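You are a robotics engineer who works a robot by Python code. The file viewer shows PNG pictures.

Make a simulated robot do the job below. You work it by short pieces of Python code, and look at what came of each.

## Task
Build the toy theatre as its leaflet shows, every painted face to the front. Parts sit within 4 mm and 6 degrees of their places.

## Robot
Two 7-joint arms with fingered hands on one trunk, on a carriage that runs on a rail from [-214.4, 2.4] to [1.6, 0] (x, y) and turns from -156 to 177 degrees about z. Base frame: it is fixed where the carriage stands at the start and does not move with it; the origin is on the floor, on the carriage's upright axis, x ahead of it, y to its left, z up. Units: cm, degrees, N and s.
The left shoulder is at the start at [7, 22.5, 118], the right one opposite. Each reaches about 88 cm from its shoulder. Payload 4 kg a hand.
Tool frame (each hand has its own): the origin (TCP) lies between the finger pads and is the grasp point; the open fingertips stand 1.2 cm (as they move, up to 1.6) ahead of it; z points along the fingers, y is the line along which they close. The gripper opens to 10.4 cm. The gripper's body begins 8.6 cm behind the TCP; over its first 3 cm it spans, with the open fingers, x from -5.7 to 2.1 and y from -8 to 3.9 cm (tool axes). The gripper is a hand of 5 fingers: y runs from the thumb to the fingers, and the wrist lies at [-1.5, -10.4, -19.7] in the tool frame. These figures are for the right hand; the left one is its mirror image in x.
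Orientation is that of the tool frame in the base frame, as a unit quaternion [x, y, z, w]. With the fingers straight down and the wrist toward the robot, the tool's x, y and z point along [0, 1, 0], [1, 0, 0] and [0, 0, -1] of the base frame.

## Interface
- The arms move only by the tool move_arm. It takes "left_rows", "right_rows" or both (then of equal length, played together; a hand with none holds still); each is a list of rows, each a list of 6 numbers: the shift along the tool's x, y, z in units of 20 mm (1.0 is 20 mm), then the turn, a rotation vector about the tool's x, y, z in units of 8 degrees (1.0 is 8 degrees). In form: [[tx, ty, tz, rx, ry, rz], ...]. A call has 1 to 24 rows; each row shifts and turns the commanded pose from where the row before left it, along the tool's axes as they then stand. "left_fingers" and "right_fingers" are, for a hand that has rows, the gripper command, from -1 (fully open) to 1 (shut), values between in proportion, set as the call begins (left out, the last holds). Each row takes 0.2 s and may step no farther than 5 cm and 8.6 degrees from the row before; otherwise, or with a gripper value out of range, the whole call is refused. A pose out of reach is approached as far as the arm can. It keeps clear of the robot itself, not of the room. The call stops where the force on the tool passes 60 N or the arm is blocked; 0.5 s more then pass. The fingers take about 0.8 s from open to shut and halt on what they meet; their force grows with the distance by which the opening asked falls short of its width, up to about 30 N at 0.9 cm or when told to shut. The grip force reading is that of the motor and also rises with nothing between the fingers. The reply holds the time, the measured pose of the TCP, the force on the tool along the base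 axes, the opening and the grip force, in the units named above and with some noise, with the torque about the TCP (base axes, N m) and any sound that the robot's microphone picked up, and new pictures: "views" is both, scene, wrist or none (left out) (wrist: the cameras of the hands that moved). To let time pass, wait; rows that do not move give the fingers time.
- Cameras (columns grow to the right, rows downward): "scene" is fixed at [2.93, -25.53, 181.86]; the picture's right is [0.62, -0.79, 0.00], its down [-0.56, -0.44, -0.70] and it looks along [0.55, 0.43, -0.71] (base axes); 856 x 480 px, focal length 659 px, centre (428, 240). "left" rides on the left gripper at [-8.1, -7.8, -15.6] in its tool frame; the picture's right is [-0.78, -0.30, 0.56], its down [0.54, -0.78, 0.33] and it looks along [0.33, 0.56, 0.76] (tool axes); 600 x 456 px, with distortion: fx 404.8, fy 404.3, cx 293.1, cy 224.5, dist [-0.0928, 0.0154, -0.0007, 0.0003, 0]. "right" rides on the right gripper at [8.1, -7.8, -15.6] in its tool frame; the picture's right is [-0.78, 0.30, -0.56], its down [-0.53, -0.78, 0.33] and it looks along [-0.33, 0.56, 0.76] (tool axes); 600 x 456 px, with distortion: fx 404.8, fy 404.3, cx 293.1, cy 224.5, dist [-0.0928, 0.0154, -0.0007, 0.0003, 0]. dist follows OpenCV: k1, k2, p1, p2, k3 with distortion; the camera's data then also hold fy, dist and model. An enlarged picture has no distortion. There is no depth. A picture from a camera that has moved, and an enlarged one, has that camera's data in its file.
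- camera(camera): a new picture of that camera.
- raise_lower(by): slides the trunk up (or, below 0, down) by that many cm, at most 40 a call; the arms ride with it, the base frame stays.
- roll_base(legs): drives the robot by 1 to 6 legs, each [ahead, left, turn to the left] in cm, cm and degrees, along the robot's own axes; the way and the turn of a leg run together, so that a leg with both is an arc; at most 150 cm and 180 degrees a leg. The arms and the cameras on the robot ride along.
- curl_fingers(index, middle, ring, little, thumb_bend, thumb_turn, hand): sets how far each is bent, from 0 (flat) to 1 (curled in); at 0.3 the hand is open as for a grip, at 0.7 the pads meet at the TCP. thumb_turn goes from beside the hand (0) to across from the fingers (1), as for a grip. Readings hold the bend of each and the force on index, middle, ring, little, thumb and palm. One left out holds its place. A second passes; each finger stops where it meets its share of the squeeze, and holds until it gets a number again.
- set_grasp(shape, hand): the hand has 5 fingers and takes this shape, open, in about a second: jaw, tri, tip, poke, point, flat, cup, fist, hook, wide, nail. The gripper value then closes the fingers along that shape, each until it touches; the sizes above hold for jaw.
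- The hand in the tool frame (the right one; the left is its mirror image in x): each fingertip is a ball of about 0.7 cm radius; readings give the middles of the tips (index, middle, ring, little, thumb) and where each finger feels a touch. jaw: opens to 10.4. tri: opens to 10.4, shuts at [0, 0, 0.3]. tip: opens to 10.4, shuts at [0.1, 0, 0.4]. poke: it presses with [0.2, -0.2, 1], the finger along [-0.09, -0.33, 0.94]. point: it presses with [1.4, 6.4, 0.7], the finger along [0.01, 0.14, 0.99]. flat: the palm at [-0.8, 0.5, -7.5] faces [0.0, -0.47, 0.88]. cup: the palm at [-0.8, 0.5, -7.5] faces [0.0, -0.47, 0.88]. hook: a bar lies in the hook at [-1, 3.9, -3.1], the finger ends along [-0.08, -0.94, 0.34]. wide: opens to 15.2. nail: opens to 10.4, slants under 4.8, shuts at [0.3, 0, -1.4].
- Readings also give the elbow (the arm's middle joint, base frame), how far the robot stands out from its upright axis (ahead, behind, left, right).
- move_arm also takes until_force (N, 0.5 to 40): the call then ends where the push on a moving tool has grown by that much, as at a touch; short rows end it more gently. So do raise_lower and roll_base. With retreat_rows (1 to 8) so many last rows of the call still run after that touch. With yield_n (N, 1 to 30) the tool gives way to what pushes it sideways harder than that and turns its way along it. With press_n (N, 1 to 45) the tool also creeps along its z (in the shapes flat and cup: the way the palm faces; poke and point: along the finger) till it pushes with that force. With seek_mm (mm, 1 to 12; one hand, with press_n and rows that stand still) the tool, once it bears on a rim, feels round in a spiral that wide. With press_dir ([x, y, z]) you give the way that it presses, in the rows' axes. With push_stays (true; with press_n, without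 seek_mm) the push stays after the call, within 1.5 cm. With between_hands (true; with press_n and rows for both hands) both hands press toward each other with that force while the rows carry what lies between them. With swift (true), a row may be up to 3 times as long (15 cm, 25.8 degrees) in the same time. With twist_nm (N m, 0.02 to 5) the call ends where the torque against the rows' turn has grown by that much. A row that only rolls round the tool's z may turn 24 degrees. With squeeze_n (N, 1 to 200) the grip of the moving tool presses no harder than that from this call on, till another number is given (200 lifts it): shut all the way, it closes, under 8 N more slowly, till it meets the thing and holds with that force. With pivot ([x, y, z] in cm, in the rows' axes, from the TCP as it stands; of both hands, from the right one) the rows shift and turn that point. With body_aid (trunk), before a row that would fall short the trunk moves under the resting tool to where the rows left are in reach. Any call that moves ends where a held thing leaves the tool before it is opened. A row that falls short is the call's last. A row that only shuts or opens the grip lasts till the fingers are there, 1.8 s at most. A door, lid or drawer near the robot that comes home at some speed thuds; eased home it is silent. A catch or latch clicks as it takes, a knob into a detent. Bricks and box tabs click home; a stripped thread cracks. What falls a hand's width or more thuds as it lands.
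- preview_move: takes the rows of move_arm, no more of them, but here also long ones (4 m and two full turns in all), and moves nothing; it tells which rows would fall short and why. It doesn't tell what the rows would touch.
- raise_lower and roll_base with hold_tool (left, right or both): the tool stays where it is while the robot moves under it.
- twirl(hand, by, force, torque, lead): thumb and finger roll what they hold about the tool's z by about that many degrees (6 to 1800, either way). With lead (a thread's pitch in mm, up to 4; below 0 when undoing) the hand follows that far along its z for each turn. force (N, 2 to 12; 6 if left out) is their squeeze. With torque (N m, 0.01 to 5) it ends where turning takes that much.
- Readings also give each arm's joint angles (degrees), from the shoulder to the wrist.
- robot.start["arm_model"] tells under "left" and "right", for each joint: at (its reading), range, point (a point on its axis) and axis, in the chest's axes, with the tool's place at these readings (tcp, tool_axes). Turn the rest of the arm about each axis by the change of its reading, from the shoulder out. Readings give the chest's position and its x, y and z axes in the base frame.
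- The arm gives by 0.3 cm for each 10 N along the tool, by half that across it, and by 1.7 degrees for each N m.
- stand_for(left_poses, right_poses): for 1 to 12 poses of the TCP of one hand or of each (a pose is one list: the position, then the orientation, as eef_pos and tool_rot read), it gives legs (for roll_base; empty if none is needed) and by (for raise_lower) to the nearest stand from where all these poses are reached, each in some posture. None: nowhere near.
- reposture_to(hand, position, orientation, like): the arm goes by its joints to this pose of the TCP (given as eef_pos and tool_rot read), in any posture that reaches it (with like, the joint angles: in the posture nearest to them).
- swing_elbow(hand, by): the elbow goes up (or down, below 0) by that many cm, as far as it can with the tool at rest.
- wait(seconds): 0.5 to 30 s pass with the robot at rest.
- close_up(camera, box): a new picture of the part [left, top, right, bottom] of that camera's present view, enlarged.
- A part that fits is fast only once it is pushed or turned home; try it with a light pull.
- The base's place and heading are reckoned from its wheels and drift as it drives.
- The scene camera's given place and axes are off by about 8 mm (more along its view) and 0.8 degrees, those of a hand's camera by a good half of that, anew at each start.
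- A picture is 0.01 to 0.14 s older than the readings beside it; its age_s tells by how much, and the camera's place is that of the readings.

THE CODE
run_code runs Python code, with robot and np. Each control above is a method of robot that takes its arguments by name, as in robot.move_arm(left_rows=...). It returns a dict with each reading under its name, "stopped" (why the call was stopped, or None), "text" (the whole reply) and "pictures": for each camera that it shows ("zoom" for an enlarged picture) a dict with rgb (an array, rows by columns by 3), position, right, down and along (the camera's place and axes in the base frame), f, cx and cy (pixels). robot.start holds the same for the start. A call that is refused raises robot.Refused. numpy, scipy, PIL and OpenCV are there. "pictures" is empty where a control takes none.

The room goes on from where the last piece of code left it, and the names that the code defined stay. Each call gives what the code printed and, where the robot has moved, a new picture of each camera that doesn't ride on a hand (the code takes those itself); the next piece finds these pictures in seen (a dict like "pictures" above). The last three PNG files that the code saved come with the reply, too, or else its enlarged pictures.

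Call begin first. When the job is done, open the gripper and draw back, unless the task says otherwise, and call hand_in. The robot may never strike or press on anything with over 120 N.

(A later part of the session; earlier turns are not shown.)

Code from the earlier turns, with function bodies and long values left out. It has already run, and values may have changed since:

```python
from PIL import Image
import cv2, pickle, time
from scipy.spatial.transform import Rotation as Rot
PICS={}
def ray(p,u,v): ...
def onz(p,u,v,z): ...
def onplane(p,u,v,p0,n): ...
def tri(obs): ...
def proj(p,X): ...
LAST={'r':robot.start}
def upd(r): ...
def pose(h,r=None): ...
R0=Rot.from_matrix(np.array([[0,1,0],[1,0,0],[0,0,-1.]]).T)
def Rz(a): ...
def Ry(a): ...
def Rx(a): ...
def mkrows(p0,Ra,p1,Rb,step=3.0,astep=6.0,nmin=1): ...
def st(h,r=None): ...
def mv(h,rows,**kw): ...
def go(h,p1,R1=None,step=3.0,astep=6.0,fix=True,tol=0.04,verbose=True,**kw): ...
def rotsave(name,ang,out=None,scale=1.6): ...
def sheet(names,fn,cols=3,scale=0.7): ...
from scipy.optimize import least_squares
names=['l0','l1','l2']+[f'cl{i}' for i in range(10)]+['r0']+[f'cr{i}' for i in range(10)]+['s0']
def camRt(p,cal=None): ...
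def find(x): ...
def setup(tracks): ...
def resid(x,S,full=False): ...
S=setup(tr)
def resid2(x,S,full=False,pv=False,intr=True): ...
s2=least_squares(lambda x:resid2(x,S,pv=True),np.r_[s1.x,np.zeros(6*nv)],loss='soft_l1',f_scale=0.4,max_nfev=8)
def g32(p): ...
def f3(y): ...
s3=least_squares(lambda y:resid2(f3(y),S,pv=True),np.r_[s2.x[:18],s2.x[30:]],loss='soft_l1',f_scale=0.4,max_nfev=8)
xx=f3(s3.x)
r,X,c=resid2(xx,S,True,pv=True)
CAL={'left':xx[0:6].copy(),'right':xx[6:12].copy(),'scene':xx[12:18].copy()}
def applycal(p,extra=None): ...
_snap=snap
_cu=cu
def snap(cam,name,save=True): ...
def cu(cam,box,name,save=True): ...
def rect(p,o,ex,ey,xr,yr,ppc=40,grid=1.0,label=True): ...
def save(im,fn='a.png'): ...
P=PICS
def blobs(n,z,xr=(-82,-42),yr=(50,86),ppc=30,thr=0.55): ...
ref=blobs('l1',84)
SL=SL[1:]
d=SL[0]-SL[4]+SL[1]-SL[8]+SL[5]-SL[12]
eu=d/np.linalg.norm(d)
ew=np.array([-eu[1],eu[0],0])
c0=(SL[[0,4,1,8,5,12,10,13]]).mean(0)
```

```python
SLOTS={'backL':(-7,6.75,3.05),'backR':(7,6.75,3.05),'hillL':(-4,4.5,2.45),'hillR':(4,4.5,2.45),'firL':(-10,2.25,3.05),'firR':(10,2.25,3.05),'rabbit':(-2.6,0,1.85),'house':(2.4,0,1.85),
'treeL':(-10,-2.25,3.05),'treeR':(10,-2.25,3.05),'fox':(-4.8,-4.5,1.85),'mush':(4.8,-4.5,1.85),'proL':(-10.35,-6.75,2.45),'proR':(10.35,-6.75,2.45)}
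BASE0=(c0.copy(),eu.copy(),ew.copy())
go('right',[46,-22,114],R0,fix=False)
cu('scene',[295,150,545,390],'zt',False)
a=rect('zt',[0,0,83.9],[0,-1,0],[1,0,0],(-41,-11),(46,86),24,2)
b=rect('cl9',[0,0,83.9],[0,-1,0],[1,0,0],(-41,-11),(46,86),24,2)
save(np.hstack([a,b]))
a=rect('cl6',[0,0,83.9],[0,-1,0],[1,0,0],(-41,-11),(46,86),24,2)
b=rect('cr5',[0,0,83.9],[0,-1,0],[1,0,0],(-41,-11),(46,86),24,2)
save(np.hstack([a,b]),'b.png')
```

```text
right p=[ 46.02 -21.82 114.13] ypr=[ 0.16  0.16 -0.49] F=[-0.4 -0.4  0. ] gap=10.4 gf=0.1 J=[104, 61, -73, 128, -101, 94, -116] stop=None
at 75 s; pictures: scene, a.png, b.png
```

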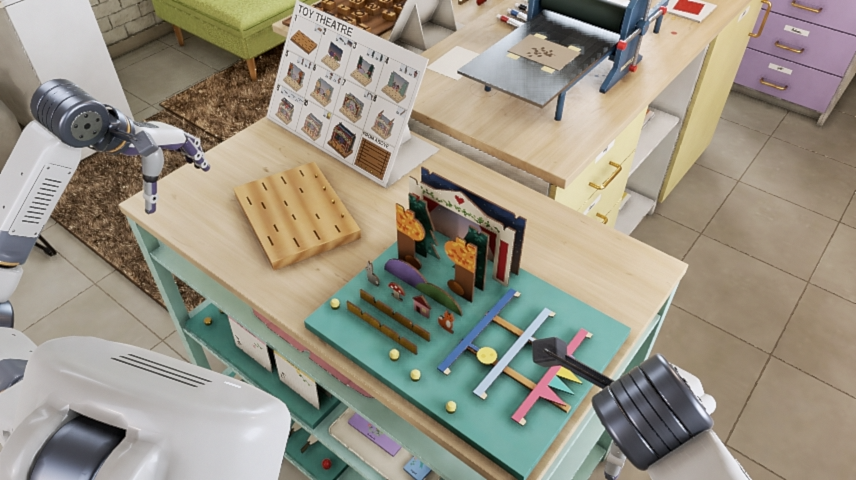

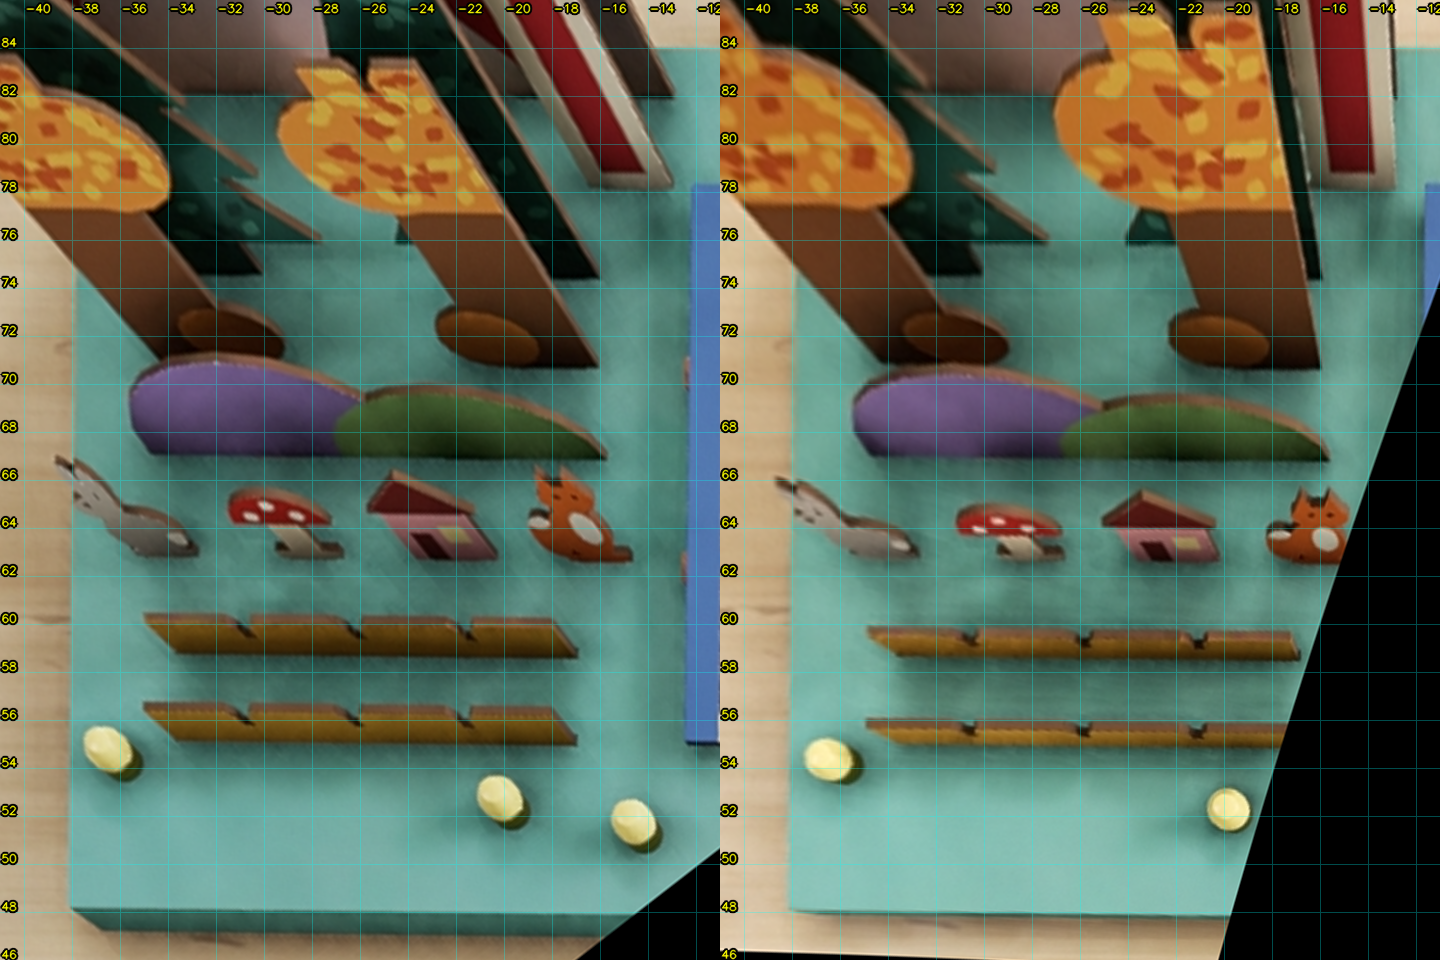

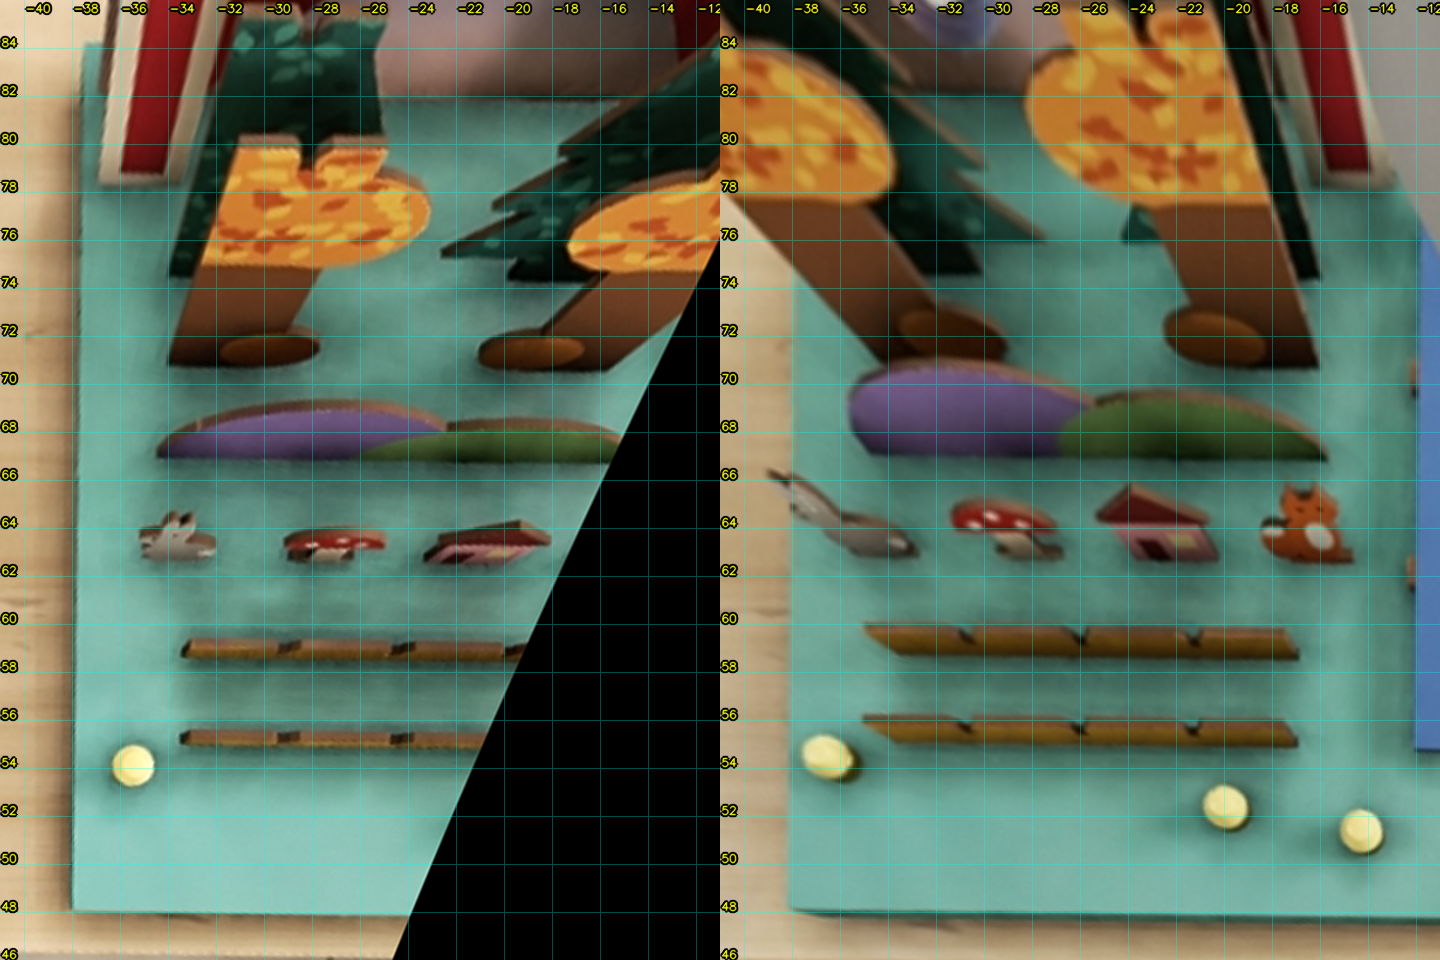

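```python
CMD={h:pose(h) for h in ['left','right']}
def sync(h): CMD[h]=pose(h)
def integ(h,rows):
    p,R=CMD[h]
    for r in rows:
        p=p+R.apply(np.array(r[:3])*2.0); R=R*Rot.from_rotvec(np.radians(np.array(r[3:])*8))
    return p,R
def mv(h,rows,**kw):
    kw2={h+'_rows':rows}
    if 'fingers' in kw: kw2[h+'_fingers']=float(kw.pop('fingers'))
    kw2.update(kw)
    r=upd(robot.move_arm(**kw2))
    CMD[h]=integ(h,rows); p,R=pose(h)
    e=np.linalg.norm(p-CMD[h][0]); a=np.degrees((R.inv()*CMD[h][1]).magnitude())
    r['short']=False
    if r['stopped'] or any(k in kw for k in ['press_n','yield_n']) : sync(h)
    elif e>0.6 or a>2.5:
        print('OFF by',round(e,2),round(a,1), r['text'].split('chest axes')[-1][50:400]); sync(h); r['short']=True
    return r
def go(h,p1=None,R1=None,step=3.0,astep=6.0,verbose=True,nmin=1,**kw):
    p0,Ra=CMD[h]
    if R1 is None: R1=Ra
    if p1 is None: p1=p0
    rows=mkrows(p0,Ra,p1,R1,step,astep,nmin)
    for i in range(0,len(rows),24):
        r=mv(h,rows[i:i+24],**kw)
        if r['stopped'] or r['short']: break
    if verbose or r['stopped'] or r['short']: print(st(h))
    return r
def rel(h,d,**kw): return go(h,CMD[h][0]+np.array(d,float),None,**kw)
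def pv(h,p1,R1):
    p0,Ra=CMD[h]; rows=mkrows(p0,Ra,p1,R1,4,8)
    if len(rows)>24: rows=mkrows(p0,Ra,p1,R1,1000,1000,24)
    return robot.preview_move(**{h+'_rows':rows})['text'].split('\n')[:-1]
AM=robot.start['arm_model']
def chest():
    r=LAST['r']; return np.array(r['chest position'],float),np.array(r['chest axes'],float).T
def fk(h,q,ch=None,full=False):
    m=AM[h]; Rm=np.eye(3);t=np.zeros(3);pts=[]
    for j in range(7):
        ax=np.array(m['axis'][j]);pt=np.array(m['point'][j])
        pts.append(Rm@pt+t)
        Rj=Rot.from_rotvec(ax/np.linalg.norm(ax)*np.radians(q[j]-m['at'][j])).as_matrix()
        t=Rm@(pt-Rj@pt)+t;Rm=Rm@Rj
    cp,cR=ch or chest()
    p=cR@(Rm@np.array(m['tcp'])+t)+cp; R=Rot.from_matrix(cR@Rm@np.array(m['tool_axes']).T)
    if full: return p,R,np.array(pts)@cR.T+cp
    return p,R
def ik(h,p,R,q0=None,ch=None,margin=4):
    rg=np.array(AM[h]['range']); q0=np.array(q0 if q0 is not None else LAST['r'][h+'_joint angles'],float)
    lo,hi=rg[:,0]+margin,rg[:,1]-margin; q0=np.clip(q0,lo+.01,hi-.01)
    def f(q):
        pp,RR=fk(h,q,ch); return np.r_[pp-p,np.degrees((RR.inv()*R).as_rotvec())*0.5,(q-q0)*0.002]
    s=least_squares(f,q0,bounds=(lo,hi),max_nfev=60); return s.x,np.linalg.norm(s.fun[:6])
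for h in ['left','right']:
    print(fk(h,LAST['r'][h+'_joint angles'])[0],pose(h)[0])
def gapcmd(g): return float(np.clip(1-2*g/10.4,-1,1))
def grip(h,g,n=4,**kw):
    return mv(h,[[0]*6]*n,fingers=(1 if g<=0 else gapcmd(g)),**kw)
def hand(h):
    r=LAST['r']; print(h,r[h+'_shape'],'gap',r[h+'_finger_gap'],'bend',r[h+'_bend'],'tips',r[h+'_fingertips'],'ff',r[h+'_finger forces'],'gf',r[h+'_finger_force'])
go('left',[42,22,116],R0)
print(pv('right',[44,-8,116],Rz(80)*Ry(-35)*R0))
for sh in ['tri','tip','nail']:
    upd(robot.set_grasp(shape=sh,hand='left')); hand('left')
    for g in [3,1.6,0.4]:
        grip('left',g); hand('left')
```

```text
[ 41.9   55.28 111.94] [ 42.    55.11 111.72]
[ 45.93 -21.78 114.07] [ 46.02 -21.82 114.13]
left p=[ 42.21  21.97 116.09] ypr=[0.   0.32 0.16] F=[-0.9  0.9  0.1] gap=10.37 gf=0.1 J=[-17, 123, 48, 132, 97, -70, 67] stop=None
['right hand would fall short: row 9, 10, 11 (row 9: joint 7 at its end (1 is at the shoulder); short by 1.1 cm and 7.0 degrees; another posture of the arm reaches the last pose; with body_aid the robot looks for a place from which the rows are in reach)']
left tri gap 10.22 bend [0.31, 0.3, 0.94, 0.93, 0.3, 0.97] tips [[-0.79, 5.8, 0.28], [0.91, 5.88, 0.41], [2.52, -0.68, -5.22], [3.61, -0.8, -5.75], [0.06, -5.86, 0.19]] ff [0.0, 0.0, 0.1, 0.1, 0.1, 0.1] gf 0.0
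left tri gap 2.91 bend [0.58, 0.59, 0.95, 0.96, 0.59, 1.0] tips [[-0.88, 2.18, 0.35], [0.9, 2.16, 0.41], [2.53, -0.71, -5.52], [3.68, -0.79, -6.08], [-0.01, -2.35, 0.27]] ff [0.0, 0.1, 0.0, 0.1, 0.0, 0.1] gf 0.1
left tri gap 1.52 bend [0.64, 0.64, 0.95, 0.96, 0.65, 1.0] tips [[-0.82, 1.51, 0.44], [0.9, 1.49, 0.43], [2.53, -0.71, -5.52], [3.7, -0.76, -6.18], [-0.03, -1.57, 0.3]] ff [0.0, 0.0, 0.1, 0.0, 0.0, 0.0] gf 0.0
left tri gap 0.3 bend [0.68, 0.68, 0.95, 0.96, 0.69, 1.0] tips [[-0.76, 0.86, 0.41], [0.9, 0.93, 0.38], [2.53, -0.71, -5.52], [3.61, -0.8, -6.19], [-0.02, -0.9, 0.36]] ff [0.0, 0.0, 0.0, 0.1, 0.0, 0.1] gf 0.1
left tip gap 10.26 bend [0.31, 0.92, 0.95, 0.96, 0.3, 0.97] tips [[-0.07, 5.85, 0.35], [0.93, -0.51, -4.44], [2.53, -0.71, -5.52], [3.61, -0.8, -6.19], [-0.05, -5.93, 0.09]] ff [0.0, 0.1, 0.0, 0.1, 0.1, 0.0] gf 0.0
left tip gap 2.81 bend [0.58, 0.93, 0.95, 0.96, 0.59, 1.0] tips [[-0.08, 2.07, 0.41], [0.9, -0.42, -4.71], [2.55, -0.71, -5.6], [3.74, -0.8, -6.29], [0.0, -2.25, 0.29]] ff [0.0, 0.1, 0.0, 0.0, 0.0, 0.1] gf 0.0
left tip gap 1.36 bend [0.64, 0.93, 0.95, 0.96, 0.65, 1.0] tips [[0.0, 1.45, 0.42], [0.9, -0.42, -4.71], [2.51, -0.74, -5.48], [3.58, -0.74, -6.16], [0.07, -1.65, 0.33]] ff [0.1, 0.1, 0.1, 0.0, 0.0, 0.0] gf 0.1
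left tip gap 0.41 bend [0.68, 0.93, 0.95, 0.96, 0.69, 1.0] tips [[-0.04, 0.93, 0.41], [0.8, -0.33, -4.7], [2.51, -0.74, -5.48], [3.68, -0.84, -6.03], [0.05, -0.89, 0.31]] ff [0.0, 0.0, 0.0, 0.1, 0.0, 0.1] gf 0.0
left nail gap 9.77 bend [0.3, 0.93, 0.95, 0.96, 0.35, 0.98] tips [[-0.03, 5.83, 0.19], [0.8, -0.33, -4.7], [2.51, -0.74, -5.48], [3.71, -0.84, -6.16], [0.01, -5.87, 0.21]] ff [0.0, 0.0, 0.1, 0.0, 0.1, 0.1] gf 0.1
left nail gap 3.06 bend [0.7, 0.93, 0.95, 0.96, 0.5, 1.0] tips [[-0.22, 2.15, -1.44], [0.98, -0.36, -4.68], [2.51, -0.74, -5.48], [3.65, -0.84, -6.15], [-0.13, -2.25, -1.52]] ff [0.1, 0.0, 0.0, 0.0, 0.0, 0.1] gf 0.1
left nail gap 1.6 bend [0.73, 0.93, 0.95, 0.96, 0.5, 1.0] tips [[-0.33, 1.63, -1.29], [0.89, -0.38, -4.73], [2.5, -0.69, -5.55], [3.54, -0.74, -6.25], [-0.29, -1.56, -1.55]] ff [0.1, 0.0, 0.0, 0.1, 0.0, 0.1] gf 0.0
left nail gap 0.39 bend [0.75, 0.93, 0.95, 0.96, 0.5, 1.0] tips [[-0.4, 0.91, -1.37], [0.93, -0.43, -4.7], [2.5, -0.66, -5.5], [3.54, -0.74, -6.25], [-0.3, -1.02, -1.54]] ff [0.0, 0.0, 0.0, 0.0, 0.0, 0.0] gf 0.1
at 96 s; pictures: scene
```

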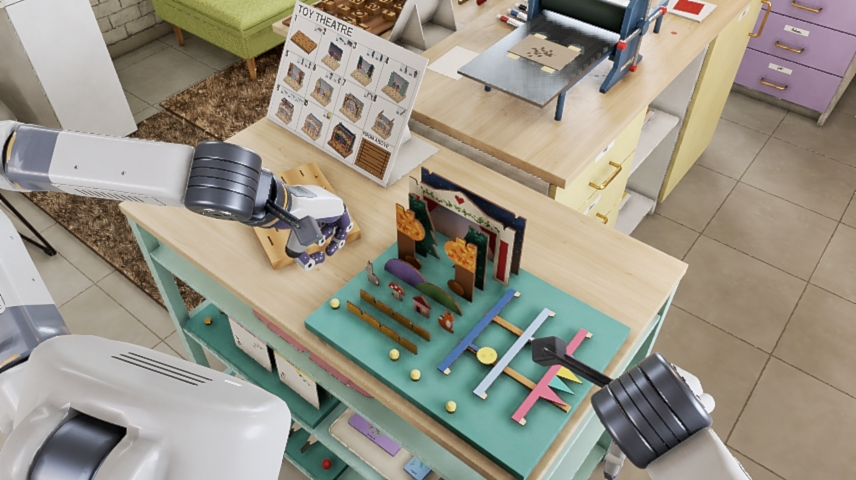

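```python
def camtool(h):
    p=PICS['cl6' if h=='left' else 'cr5']; Rm,t=camRt(p['raw'],CAL[h]); return p['R'].inv().as_matrix()@Rm, p['R'].inv().apply(t-p['tcp'])
CT={h:camtool(h) for h in ['left','right']}; print(CT)
def lookpose(h,cpos,target,roll,px=None):
    Rc,tc=CT[h]
    if px is None: px=(430,170) if h=='left' else (170,170)
    dc=np.array([(px[0]-293.1)/404.8,(px[1]-224.5)/404.8,1]);dc/=np.linalg.norm(dc)
    dt=Rc@dc
    d=np.array(target,float)-np.array(cpos,float);d/=np.linalg.norm(d)
    Rb=Rz(np.degrees(np.arctan2(d[1],d[0]))-np.degrees(np.arctan2(*R0.apply(dt)[[1,0]])))*R0
    v=Rb.apply(dt);ax=np.cross(v,d);Rb=Rot.from_rotvec(ax/max(np.linalg.norm(ax),1e-9)*np.arccos(np.clip(v@d,-1,1)))*Rb
    R=Rot.from_rotvec(d*np.radians(roll))*Rb
    return np.array(cpos,float)-R.apply(tc),R
upd(robot.set_grasp(shape='tri',hand='left')); grip('left',1.6)
for roll in [-60,-40,-20,0,20,40,60]:
    p,R=lookpose('right',[41,-14,121],[41,22,121],roll); q,e=ik('right',p,R); print(roll,p,(R*R0.inv()).as_euler('ZYX',degrees=True),q,round(e,2))
```

```text
{'left': (array([[-0.77,  0.54,  0.34],
       [-0.3 , -0.78,  0.56],
       [ 0.56,  0.33,  0.76]]), array([ -7.72,  -8.03, -15.4 ])), 'right': (array([[-0.77, -0.53, -0.34],
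       [ 0.29, -0.78,  0.55],
       [-0.56,  0.33,  0.76]]), array([  8.57,  -7.66, -15.89]))}
-60 [ 46.49   3.8  127.14] [144.61 -21.36 -73.13] [ 117.64   46.46 -103.3   110.36 -160.    -33.03 -152.86] 0.0
-40 [ 48.26   3.8  124.89] [137.51 -37.01 -58.77] [ 112.51   44.69 -102.13  105.62 -160.    -35.29 -136.33] 0.0
-20 [ 49.15   3.8  122.17] [122.79 -50.09 -37.67] [ 108.61   43.38 -103.02  102.73 -157.51  -36.55 -122.42] 0.0
0 [ 49.06   3.8  119.31] [ 96.78 -57.1   -5.7 ] [ 105.63   42.77 -105.21  101.98 -153.41  -36.7  -110.15] 0.0
20 [ 48.     3.8  116.66] [ 67.18 -54.19  29.78] [ 102.85   43.04 -107.39  103.46 -149.11  -35.52  -98.35] 0.0
40 [ 46.09   3.8  114.52] [ 47.71 -43.19  55.4 ] [  37.53   11.76  -16.6   114.01  -89.98   66.67 -168.  ] 4.25
60 [ 43.57   3.8  113.17] [ 37.81 -28.38  72.11] [  38.17   27.94  -31.86  112.28  -69.8    47.81 -168.  ] 0.0
at 99 s; pictures: scene
```

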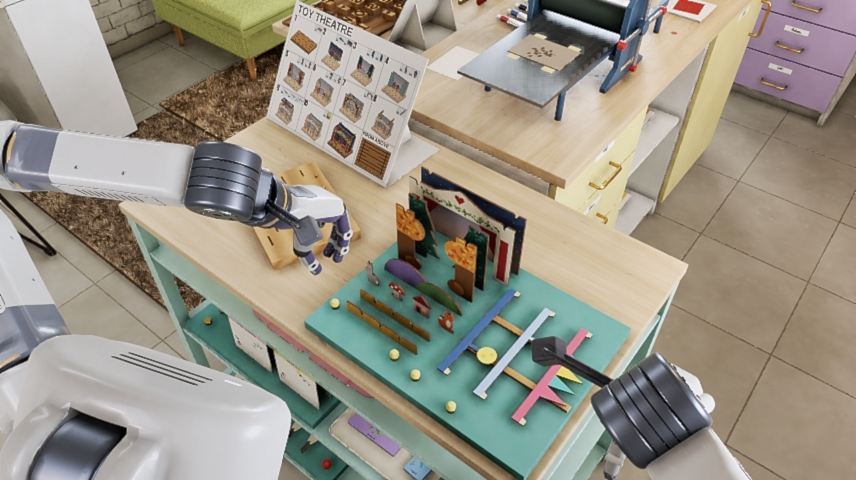

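```python
p,R=lookpose('right',[44,-22,120],[42,22,120],0)
print(pv('right',p,R))
go('right',p,R)
def box_at(cam,X,half=50,p=None):
    p=p or snap(cam,'_t',False); uv=proj(p,X)[0]; H,W=p['rgb'].shape[:2]
    hw=half;hh=half*H/W
    u=np.clip(uv[0],hw,W-hw);v=np.clip(uv[1],hh,H-hh)
    return [u-hw,v-hh,u+hw,v+hh]
def cuat(cam,X,half,name,save=False): return cu(cam,box_at(cam,X,half),name,save)
pL,RL=pose('left')
cuat('right',pL+[-2,0,6],130,'h1')
a=rect('h1',pL,[1,0,0],[0,0,1],(-12,8),(-3,17),36,1)
upd(robot.set_grasp(shape='tip',hand='left')); grip('left',1.6)
cuat('right',pL+[-2,0,6],130,'h2')
b=rect('h2',pL,[1,0,0],[0,0,1],(-12,8),(-3,17),36,1)
save(np.hstack([a,b]))
snap('left','b')
```

```text
['right hand would fall short: row 9, 10, 11, 12, 13, 14 (row 9: joint 7 at its end (1 is at the shoulder); short by 1.3 cm and 7.0 degrees; another posture of the arm reaches the last pose; with body_aid the robot looks for a place from which the rows are in reach)']
OFF by 8.0 45.5 003, 1.0]]
right p=[ 49.08 -11.31 116.39] ypr=[ 48.1  -34.05  13.24] F=[-0.1 -0.3  0.2] gap=10.4 gf=0.0 J=[53, 54, -27, 122, -88, 55, -173] stop=None
at 105 s; pictures: scene, a.png, b.png
```

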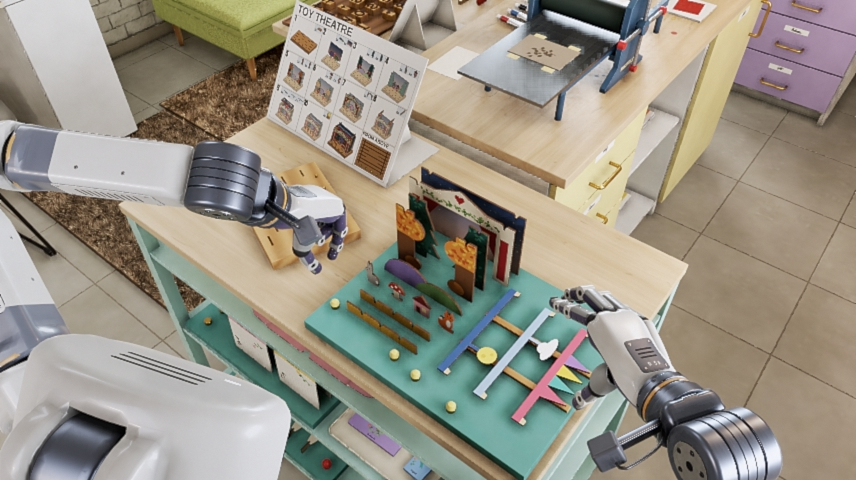

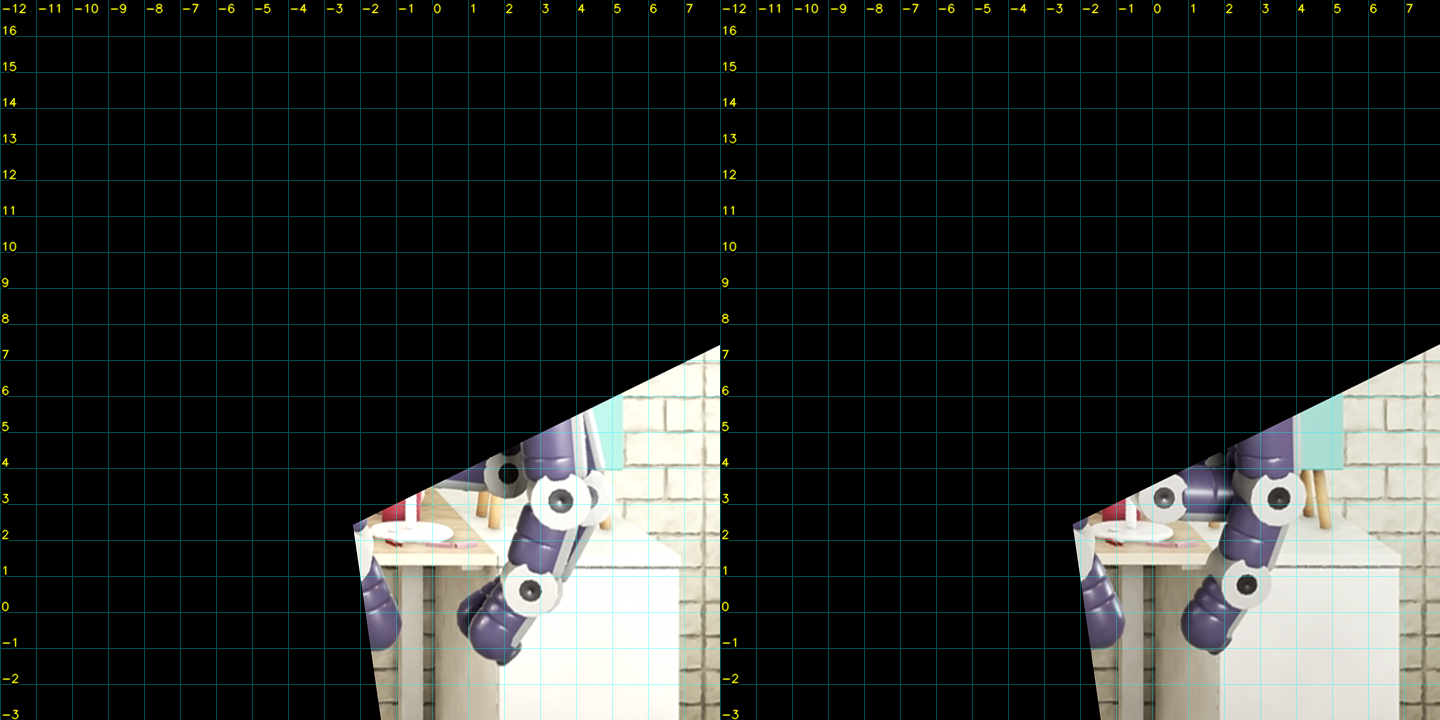

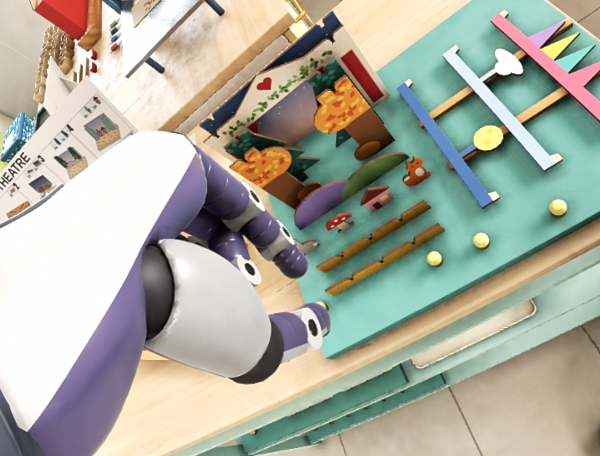

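```python
class Short(Exception): pass
_go=go
def go(h,p1=None,R1=None,check=True,**kw):
    if check:
        t=pv(h,CMD[h][0] if p1 is None else p1,CMD[h][1] if R1 is None else R1)
        if 'every row is in reach' not in t[0]: raise Short(t[0])
    return _go(h,p1,R1,**kw)
def repost(h,p,R,like=None):
    kw=dict(hand=h,position=[float(x) for x in p],orientation=[float(x) for x in R.as_quat()])
    if like is not None: kw['like']=[float(x) for x in like]
    r=upd(robot.reposture_to(**kw)); CMD[h]=(np.array(p,float),R)
    if r['stopped'] or np.linalg.norm(pose(h)[0]-p)>0.6: sync(h)
    print(st(h)); return r
p,R=lookpose('right',[44,-22,120],[42,22,120],0)
q,e=ik('right',p,R,[105,43,-105,102,-153,-37,-110]);print(q,e)
repost('right',p,R,q)
cuat('right',pL+[-2,0,6],130,'h2')
b=rect('h2',pL,[1,0,0],[0,0,1],(-12,8),(-3,17),36,1)
upd(robot.set_grasp(shape='tri',hand='left')); grip('left',0.4)
cuat('right',pL+[-2,0,6],130,'h1')
a=rect('h1',pL,[1,0,0],[0,0,1],(-12,8),(-3,17),36,1)
save(np.hstack([a,b]))
```

```text
[ 106.12   48.39 -109.01   95.09 -158.4   -51.82 -106.24] 0.00027902453470336655
right p=[ 51.2   -3.9  118.45] ypr=[ 99.49 -57.03  -5.68] F=[-0.1  0.  -0.4] gap=10.4 gf=0.0 J=[112, 47, -117, 95, -152, -54, -111] stop=None
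at 116 s; pictures: scene, a.png
```

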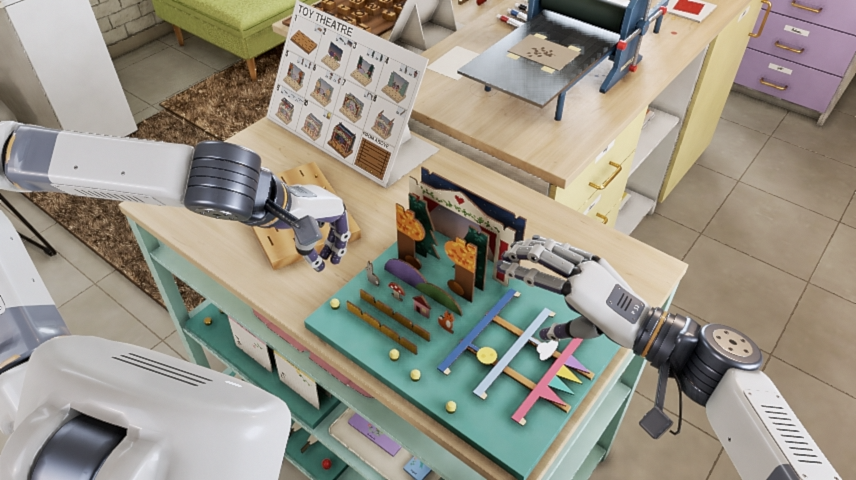

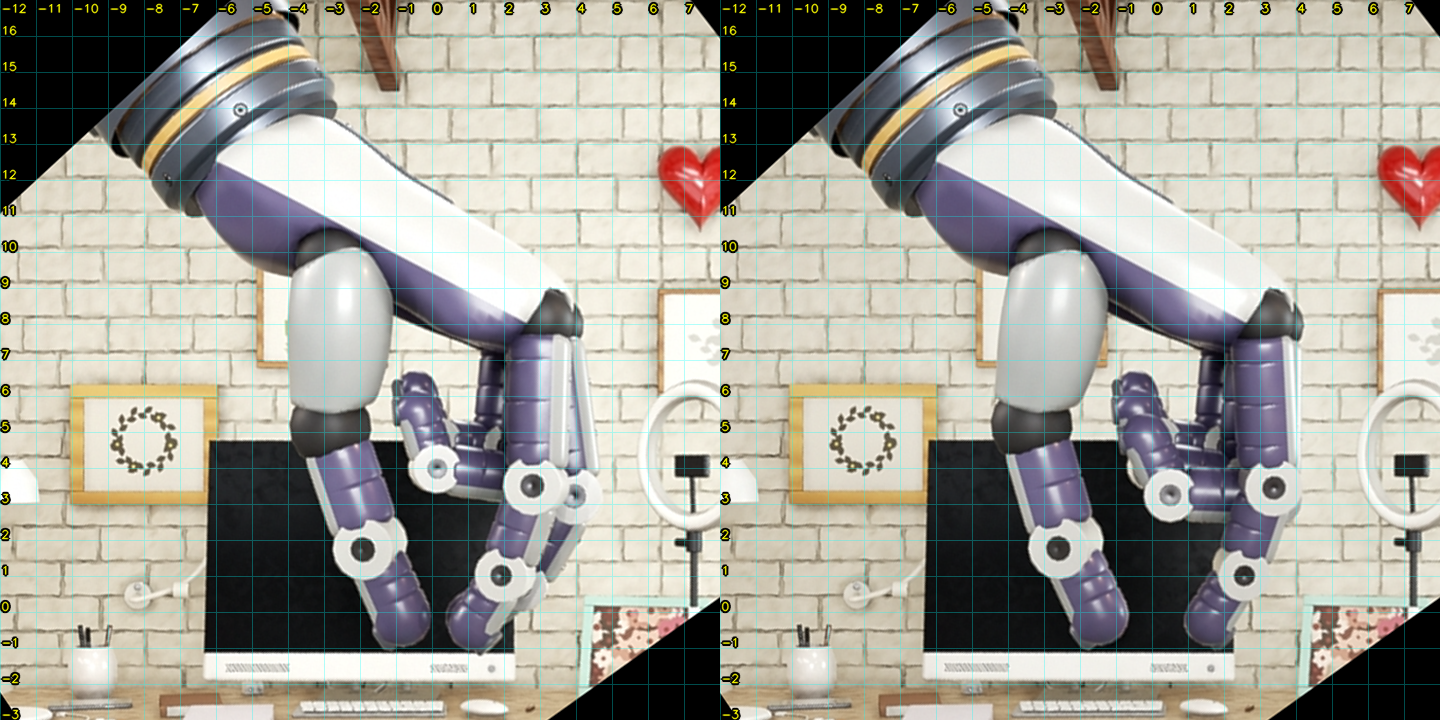

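```python
ZB=84.47
def baseframe(b):
    x,y,a=b; a=np.radians(a); ew=np.array([np.cos(a),np.sin(a),0]); eu=np.array([ew[1],-ew[0],0]); return np.array([x,y,ZB]),eu,ew
def B2W(b,u,w,z=0):
    c,eu,ew=baseframe(b); return c+u*eu+w*ew+np.array([0,0,z])
SU=np.array([v for v in SLOTS.values()])
def findbase(n,xr=(-92,-36),yr=(40,90)):
    bl=blobs(n,ZB,xr,yr,24); pts=np.array([b[0] for b in bl]); Ls=np.array([b[1] for b in bl])
    best=(0,None)
    for a in np.arange(-180,180,1.0):
        _,eu,ew=baseframe((0,0,a)); m=SU[:,:1]*eu[:2]+SU[:,1:2]*ew[:2]
        for i in range(len(pts)):
            for j in range(len(m)):
                if abs(Ls[i]-SU[j,2])>0.4: continue
                t=pts[i]-m[j]; D=np.linalg.norm(pts[:,None]-(m+t)[None],axis=2); k=D.argmin(1); d=D.min(1)
                sc=(np.maximum(0,1-d/0.5)*(abs(Ls-SU[k,2])<0.4)).sum()
                if sc>best[0]: best=(sc,(t[0],t[1],a))
    def f(b):
        _,eu,ew=baseframe(b); m=SU[:,:1]*eu[:2]+SU[:,1:2]*ew[:2]+np.array(b[:2]); D=pts[:,None]-m[None]; k=np.linalg.norm(D,axis=2).argmin(1)
        return np.clip(D[np.arange(len(pts)),k],-0.6,0.6).ravel()
    s=least_squares(f,best[1],loss='cauchy',f_scale=0.05); return s.x,round(best[0],1)
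print(findbase('zb'),findbase('l1'))
c0,eu,ew=BASE0
a=rect('cl3',c0+8.55*ew,-eu,[0,0,1],(-15,15),(-4,1),36,1)
b=rect('zb',c0-13.03*eu,-ew,[0,0,1],(-15,15),(-4,1),36,1)
save(np.vstack([a,b]))
s=P['s0']
for n,(u,v) in dict(tableNL=(120,206),tableFR=(687,265),leafL=(267,118),leafR=(386,187),tableN=(300,345)).items(): print(n,onz(s,u,v,82))
```

```text
(array([ 67.35,  61.68, 156.45]), np.float64(12.2)) (array([ 67.34,  61.72, 156.47]), np.float64(12.0))
tableNL [46.73 94.61 82.  ]
tableFR [107.07 -12.07  82.  ]
leafL [89.88 94.01 82.  ]
leafR [87.96 52.09 82.  ]
tableN [44.71 35.95 82.  ]
at 116 s; pictures: a.png
```

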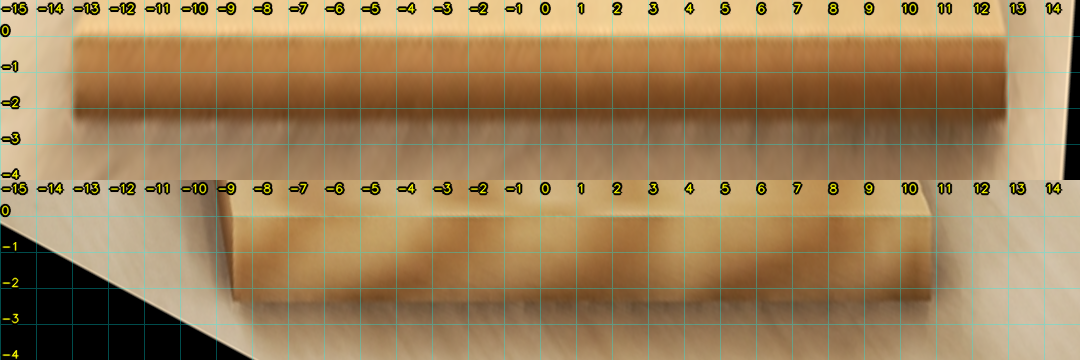

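```python
ZT=82.07
def YPR(y,p=0,r=0): return Rz(y)*Ry(p)*Rx(r)*R0
p,R=lookpose('right',[32,-12,124],[62,58,84],0); print(p,pv('right',p,R))
go('right',p,R)
upd(robot.set_grasp(shape='poke',hand='left')); hand('left')
b=findbase('zb')[0]
Rp=YPR(-5,-20)
tip=np.array(LAST['r']['left_fingertips'][0]); print(tip)
T=B2W(b,-11.2,-13.0); T[2]=ZT+1.35
Pp=T-Rp.apply(tip); print(T,Pp,ik('left',Pp,Rp), Pp+Rp.apply(CT['left'][1]))
go('left',[52,48,108],Rp)
go('left',Pp+[0,0,12],Rp)
snap('right','a');snap('left','b')
```

```text
[ 45.31  -1.42 114.23] ['every row is in reach']
right p=[ 45.13  -1.49 114.11] ypr=[ 71.26 -29.7   -2.07] F=[ 0.2 -0.5  0.1] gap=10.4 gf=0.0 J=[144, 42, -138, 125, -148, -9, -98] stop=None
left poke gap 0.0 bend [0.69, 0.91, 0.93, 0.93, 1.0, 0.96] tips [[-0.27, 0.41, 0.37], [0.92, -0.25, -4.45], [2.48, -0.74, -5.33], [3.92, -0.95, -5.59], [-0.97, -0.15, -4.05]] ff [0.0, 0.0, 0.0, 0.0, 0.0, 0.0] gf 0.0
[-0.27  0.41  0.37]
[74.79 46.22 83.42] [74.31 46.53 83.63] (array([-62.  , 139.23,   8.68,  80.82, -33.46, -15.08, 168.  ]), np.float64(8.823927331213106)) [60.87 39.95 95.35]
left p=[ 51.9   47.95 108.33] ypr=[ -5.11 -19.72   0.07] F=[1.  0.5 0.8] gap=0.0 gf=0.0 J=[-16, 76, 37, 111, 76, -57, 9] stop=None
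left p=[74.29 46.56 95.83] ypr=[ -5.11 -19.72   0.07] F=[ 1.5 -0.3  0.8] gap=0.0 gf=0.1 J=[50, 45, -23, 64, 58, -50, -11] stop=None
at 125 s; pictures: scene, a.png, b.png
```

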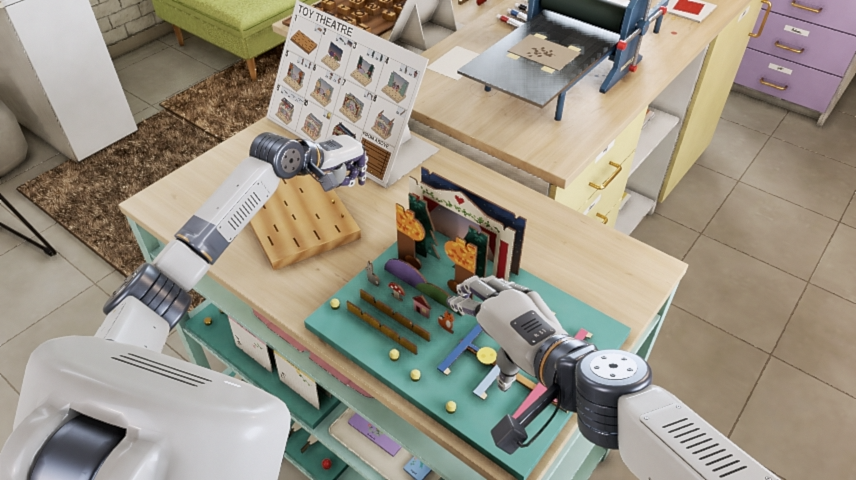

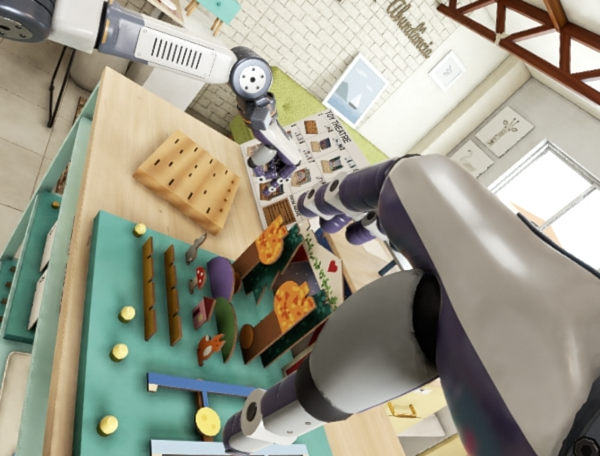

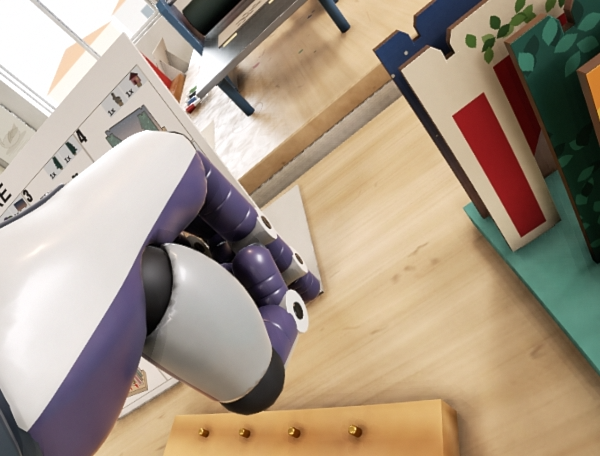

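```python
print(LAST['r']['left_elbow'])
Rp=YPR(-5,-13); Pp=T-Rp.apply(tip)
go('left',Pp+[0,0,4],Rp)
go('left',Pp,Rp,until_force=4,step=1)
print(LAST['r']['left_elbow'])
c,eu,ew=baseframe(b)
for i in range(3):
    rel('left',ew*1.0,until_force=10,step=0.5); hand('left')
    if LAST['r']['stopped']: break
cuat('right',T,70,'a',True)
```

```text
[27.36, 45.83, 103.23]
left p=[74.24 46.58 87.78] ypr=[ -4.86 -13.01  -0.26] F=[ 0.   0.3 -0.6] gap=0.0 gf=0.0 J=[50, 40, -25, 53, 58, -48, -17] stop=None
left p=[74.3  46.5  83.91] ypr=[ -4.87 -12.93  -0.18] F=[ 0.  -0.4  0.3] gap=0.0 gf=0.1 J=[48, 38, -25, 49, 59, -44, -20] stop=None
[28.12, 42.56, 101.03]
left p=[73.4  46.9  83.86] ypr=[ -4.87 -12.93  -0.18] F=[-0.5  0.  -0.1] gap=0.0 gf=0.0 J=[46, 40, -24, 52, 59, -44, -19] stop=None
left poke gap 0.0 bend [0.71, 0.93, 0.95, 0.96, 1.0, 1.0] tips [[-0.23, 0.12, 0.3], [0.89, -0.43, -4.69], [2.48, -0.77, -5.45], [3.74, -0.8, -6.19], [-0.63, -0.29, -4.11]] ff [0.1, 0.1, 0.0, 0.0, 0.0, 0.0] gf 0.0
left p=[72.48 47.11 83.82] ypr=[ -4.95 -13.02  -0.25] F=[ 3.1 -1.  -0.2] gap=0.0 gf=0.0 J=[44, 41, -24, 54, 60, -44, -18] stop=None
left poke gap 0.0 bend [0.7, 0.93, 0.95, 0.96, 1.0, 1.0] tips [[-0.2, 0.19, 0.43], [0.89, -0.43, -4.69], [2.48, -0.77, -5.45], [3.74, -0.8, -6.19], [-0.63, -0.29, -4.11]] ff [2.9, 0.1, 0.0, 0.0, 0.0, 0.0] gf 0.0
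left p=[71.58 47.74 83.87] ypr=[ -4.86 -13.01  -0.26] F=[ 2.3 -1.7 -0.3] gap=0.0 gf=0.0 J=[42, 43, -23, 57, 60, -45, -18] stop=None
left poke gap 0.0 bend [0.71, 0.93, 0.95, 0.96, 1.0, 1.0] tips [[-0.19, 0.01, 0.34], [0.89, -0.43, -4.69], [2.48, -0.77, -5.45], [3.74, -0.8, -6.19], [-0.63, -0.29, -4.11]] ff [2.5, 0.0, 0.0, 0.0, 0.0, 0.0] gf 0.0
at 131 s; pictures: scene, a.png
```

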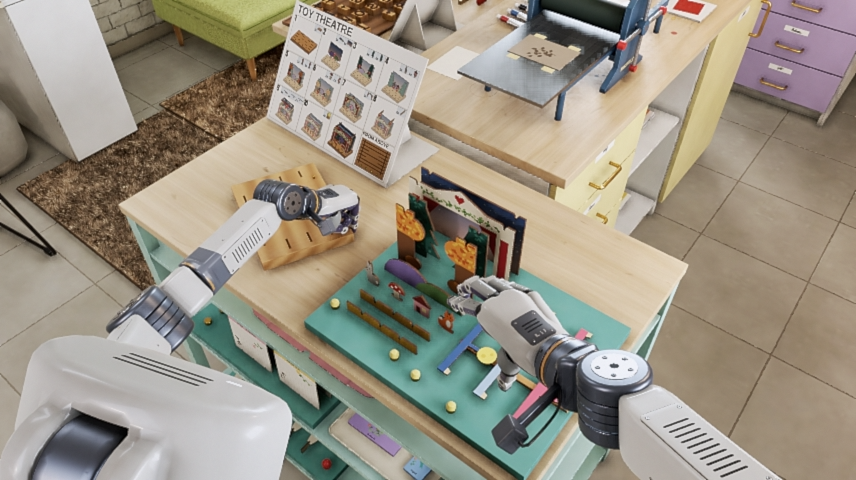

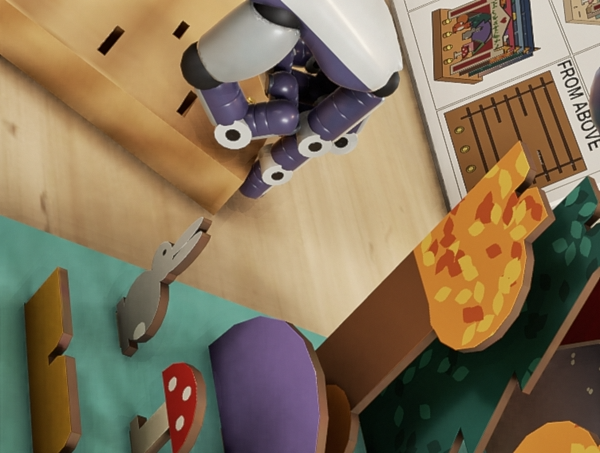

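```python
def trackbase(cam='right',half=90,save_=False):
    global b
    cuat(cam,B2W(b,0,-1),half,'tb',save_); nb,sc=findbase('tb'); print('base',nb,sc,'centre',B2W(nb,0,-1.15)[:2])
    if sc>3: b=nb
    return b
bl=[b.copy()]
bl.append(trackbase())
rel('left',baseframe(b)[2]*3.0,until_force=10,step=0.5)
bl.append(trackbase())
rel('left',baseframe(b)[2]*3.0,until_force=10,step=0.5)
bl.append(trackbase(save_=True))
def icr(b1,b2):
    th=np.radians(b2[2]-b1[2]);Rm=np.array([[np.cos(th),-np.sin(th)],[np.sin(th),np.cos(th)]])
    c=np.linalg.solve(np.eye(2)-Rm,b2[:2]-Rm@b1[:2]); o,eu,ew=baseframe(b1); return c,np.array([(c-o[:2])@eu[:2],(c-o[:2])@ew[:2]+1.15])
for i in range(3): print(icr(bl[i],bl[i+1]))
```

```text
base [ 66.79  62.72 153.08] 9.2 centre [67.81 62.2 ]
left p=[68.74 49.06 83.74] ypr=[ -4.95 -13.02  -0.25] F=[ 0.2 -2.   0. ] gap=0.0 gf=0.0 J=[37, 47, -21, 63, 62, -45, -16] stop=None
base [ 65.39  64.24 147.6 ] 7.1 centre [66.36 63.63]
left p=[66.18 50.7  83.79] ypr=[ -4.86 -13.01  -0.26] F=[ 1.9 -2.3  0. ] gap=0.0 gf=0.1 J=[32, 51, -20, 67, 65, -44, -16] stop=None
base [ 63.94  66.   142.  ] 4.7 centre [64.84 65.3 ]
(array([84.76, 71.84]), array([ 16.27, -10.75]))
(array([82.02, 78.11]), array([20.62, -5.46]))
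(array([82.68, 79.96]), array([22.54, -5.03]))
at 135 s; pictures: scene, tb.png
```

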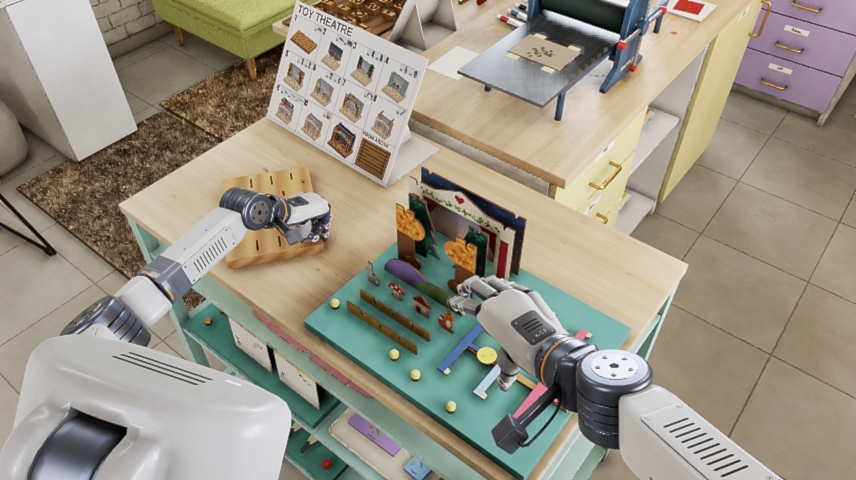

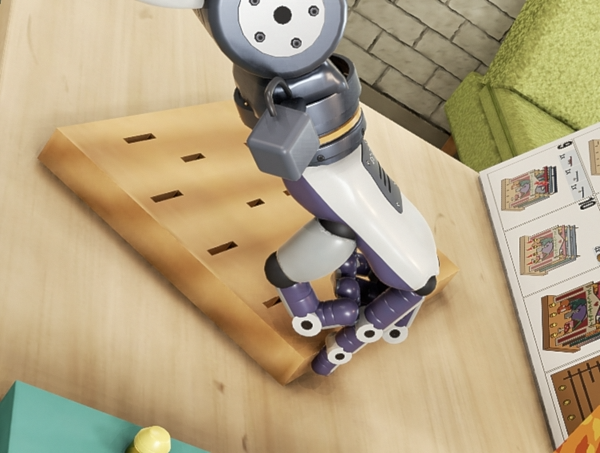

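```python
rel('left',-baseframe(b)[2]*1.0,verbose=False); rel('left',[0,0,10],verbose=False)
upd(robot.set_grasp(shape='jaw',hand='left')); grip('left',10.4,2)
trackbase('scene',70)
C=B2W(b,0,-1.15); Rd=YPR(40,0)
go('left',C+[0,0,8],Rd)
trackbase('right')
go('left',C+[0,0,0.5],Rd,until_force=4,step=1); hand('left')
mv('left',[[0]*6]*4,press_n=14); print(st('left')); hand('left')
p0=pose('left')[0]
rel('left',[-2,-2.5,0],press_n=14,step=0.5,check=False); hand('left')
trackbase('right',save_=True)
```

```text
base [ 63.78  65.68 141.52] 6.9 centre [64.68 64.96]
left p=[64.53 65.03 92.55] ypr=[40.2   0.42 -0.19] F=[-0.2 -0.6  0.2] gap=10.34 gf=0.1 J=[55, 51, -24, 51, 35, -68, 24] stop=None
base [ 64.    66.02 141.85] 12.5 centre [64.91 65.31]
left p=[64.59 64.97 85.46] ypr=[39.95 -0.1   0.05] F=[-0.1  0.2  1.4] gap=10.41 gf=0.1 J=[50, 48, -24, 46, 34, -59, 24] stop=stopped in row 8 (left hand): the force on the tool changed by as much as was asked; the commanded pose now lies on the row's line, as far along as the tool got
left jaw gap 10.41 bend [0.3, 0.3, 0.3, 0.31, 0.3, 0.97] tips [[-0.6, 5.8, 0.26], [1.09, 5.94, 0.42], [2.78, 5.88, 0.02], [4.32, 5.74, -1.93], [-0.02, -6.01, 0.17]] ff [0.0, 1.5, 0.0, 0.0, 0.0, 0.0] gf 0.1
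left p=[64.63 64.94 85.36] ypr=[40.1  -1.12 -0.24] F=[-2.6 -1.2 11. ] gap=10.39 gf=0.1 J=[49, 48, -23, 46, 34, -58, 25] stop=None
left jaw gap 10.39 bend [0.3, 0.3, 0.3, 0.31, 0.3, 0.97] tips [[-0.6, 5.8, 0.26], [1.09, 5.94, 0.42], [2.78, 5.88, 0.02], [4.32, 5.74, -1.93], [-0.02, -6.01, 0.17]] ff [0.1, 10.1, 0.0, 0.1, 0.9, 0.0] gf 0.1
left p=[62.86 62.49 85.3 ] ypr=[39.94 -1.59  0.11] F=[ 2.9  3.8 13.4] gap=9.66 gf=0.0 J=[41, 52, -22, 59, 33, -62, 32] stop=None
left jaw gap 9.66 bend [0.3, 0.29, 0.3, 0.31, 0.35, 0.98] tips [[-0.6, 5.8, 0.26], [1.13, 6.07, 0.36], [2.78, 5.88, 0.02], [4.32, 5.74, -1.93], [-0.05, -6.08, 0.08]] ff [0.0, 11.0, 0.1, 0.0, 2.9, 0.1] gf 0.0
base [ 63.84  65.75 141.9 ] 9.2 centre [64.75 65.04]
at 148 s; pictures: scene, tb.png
```

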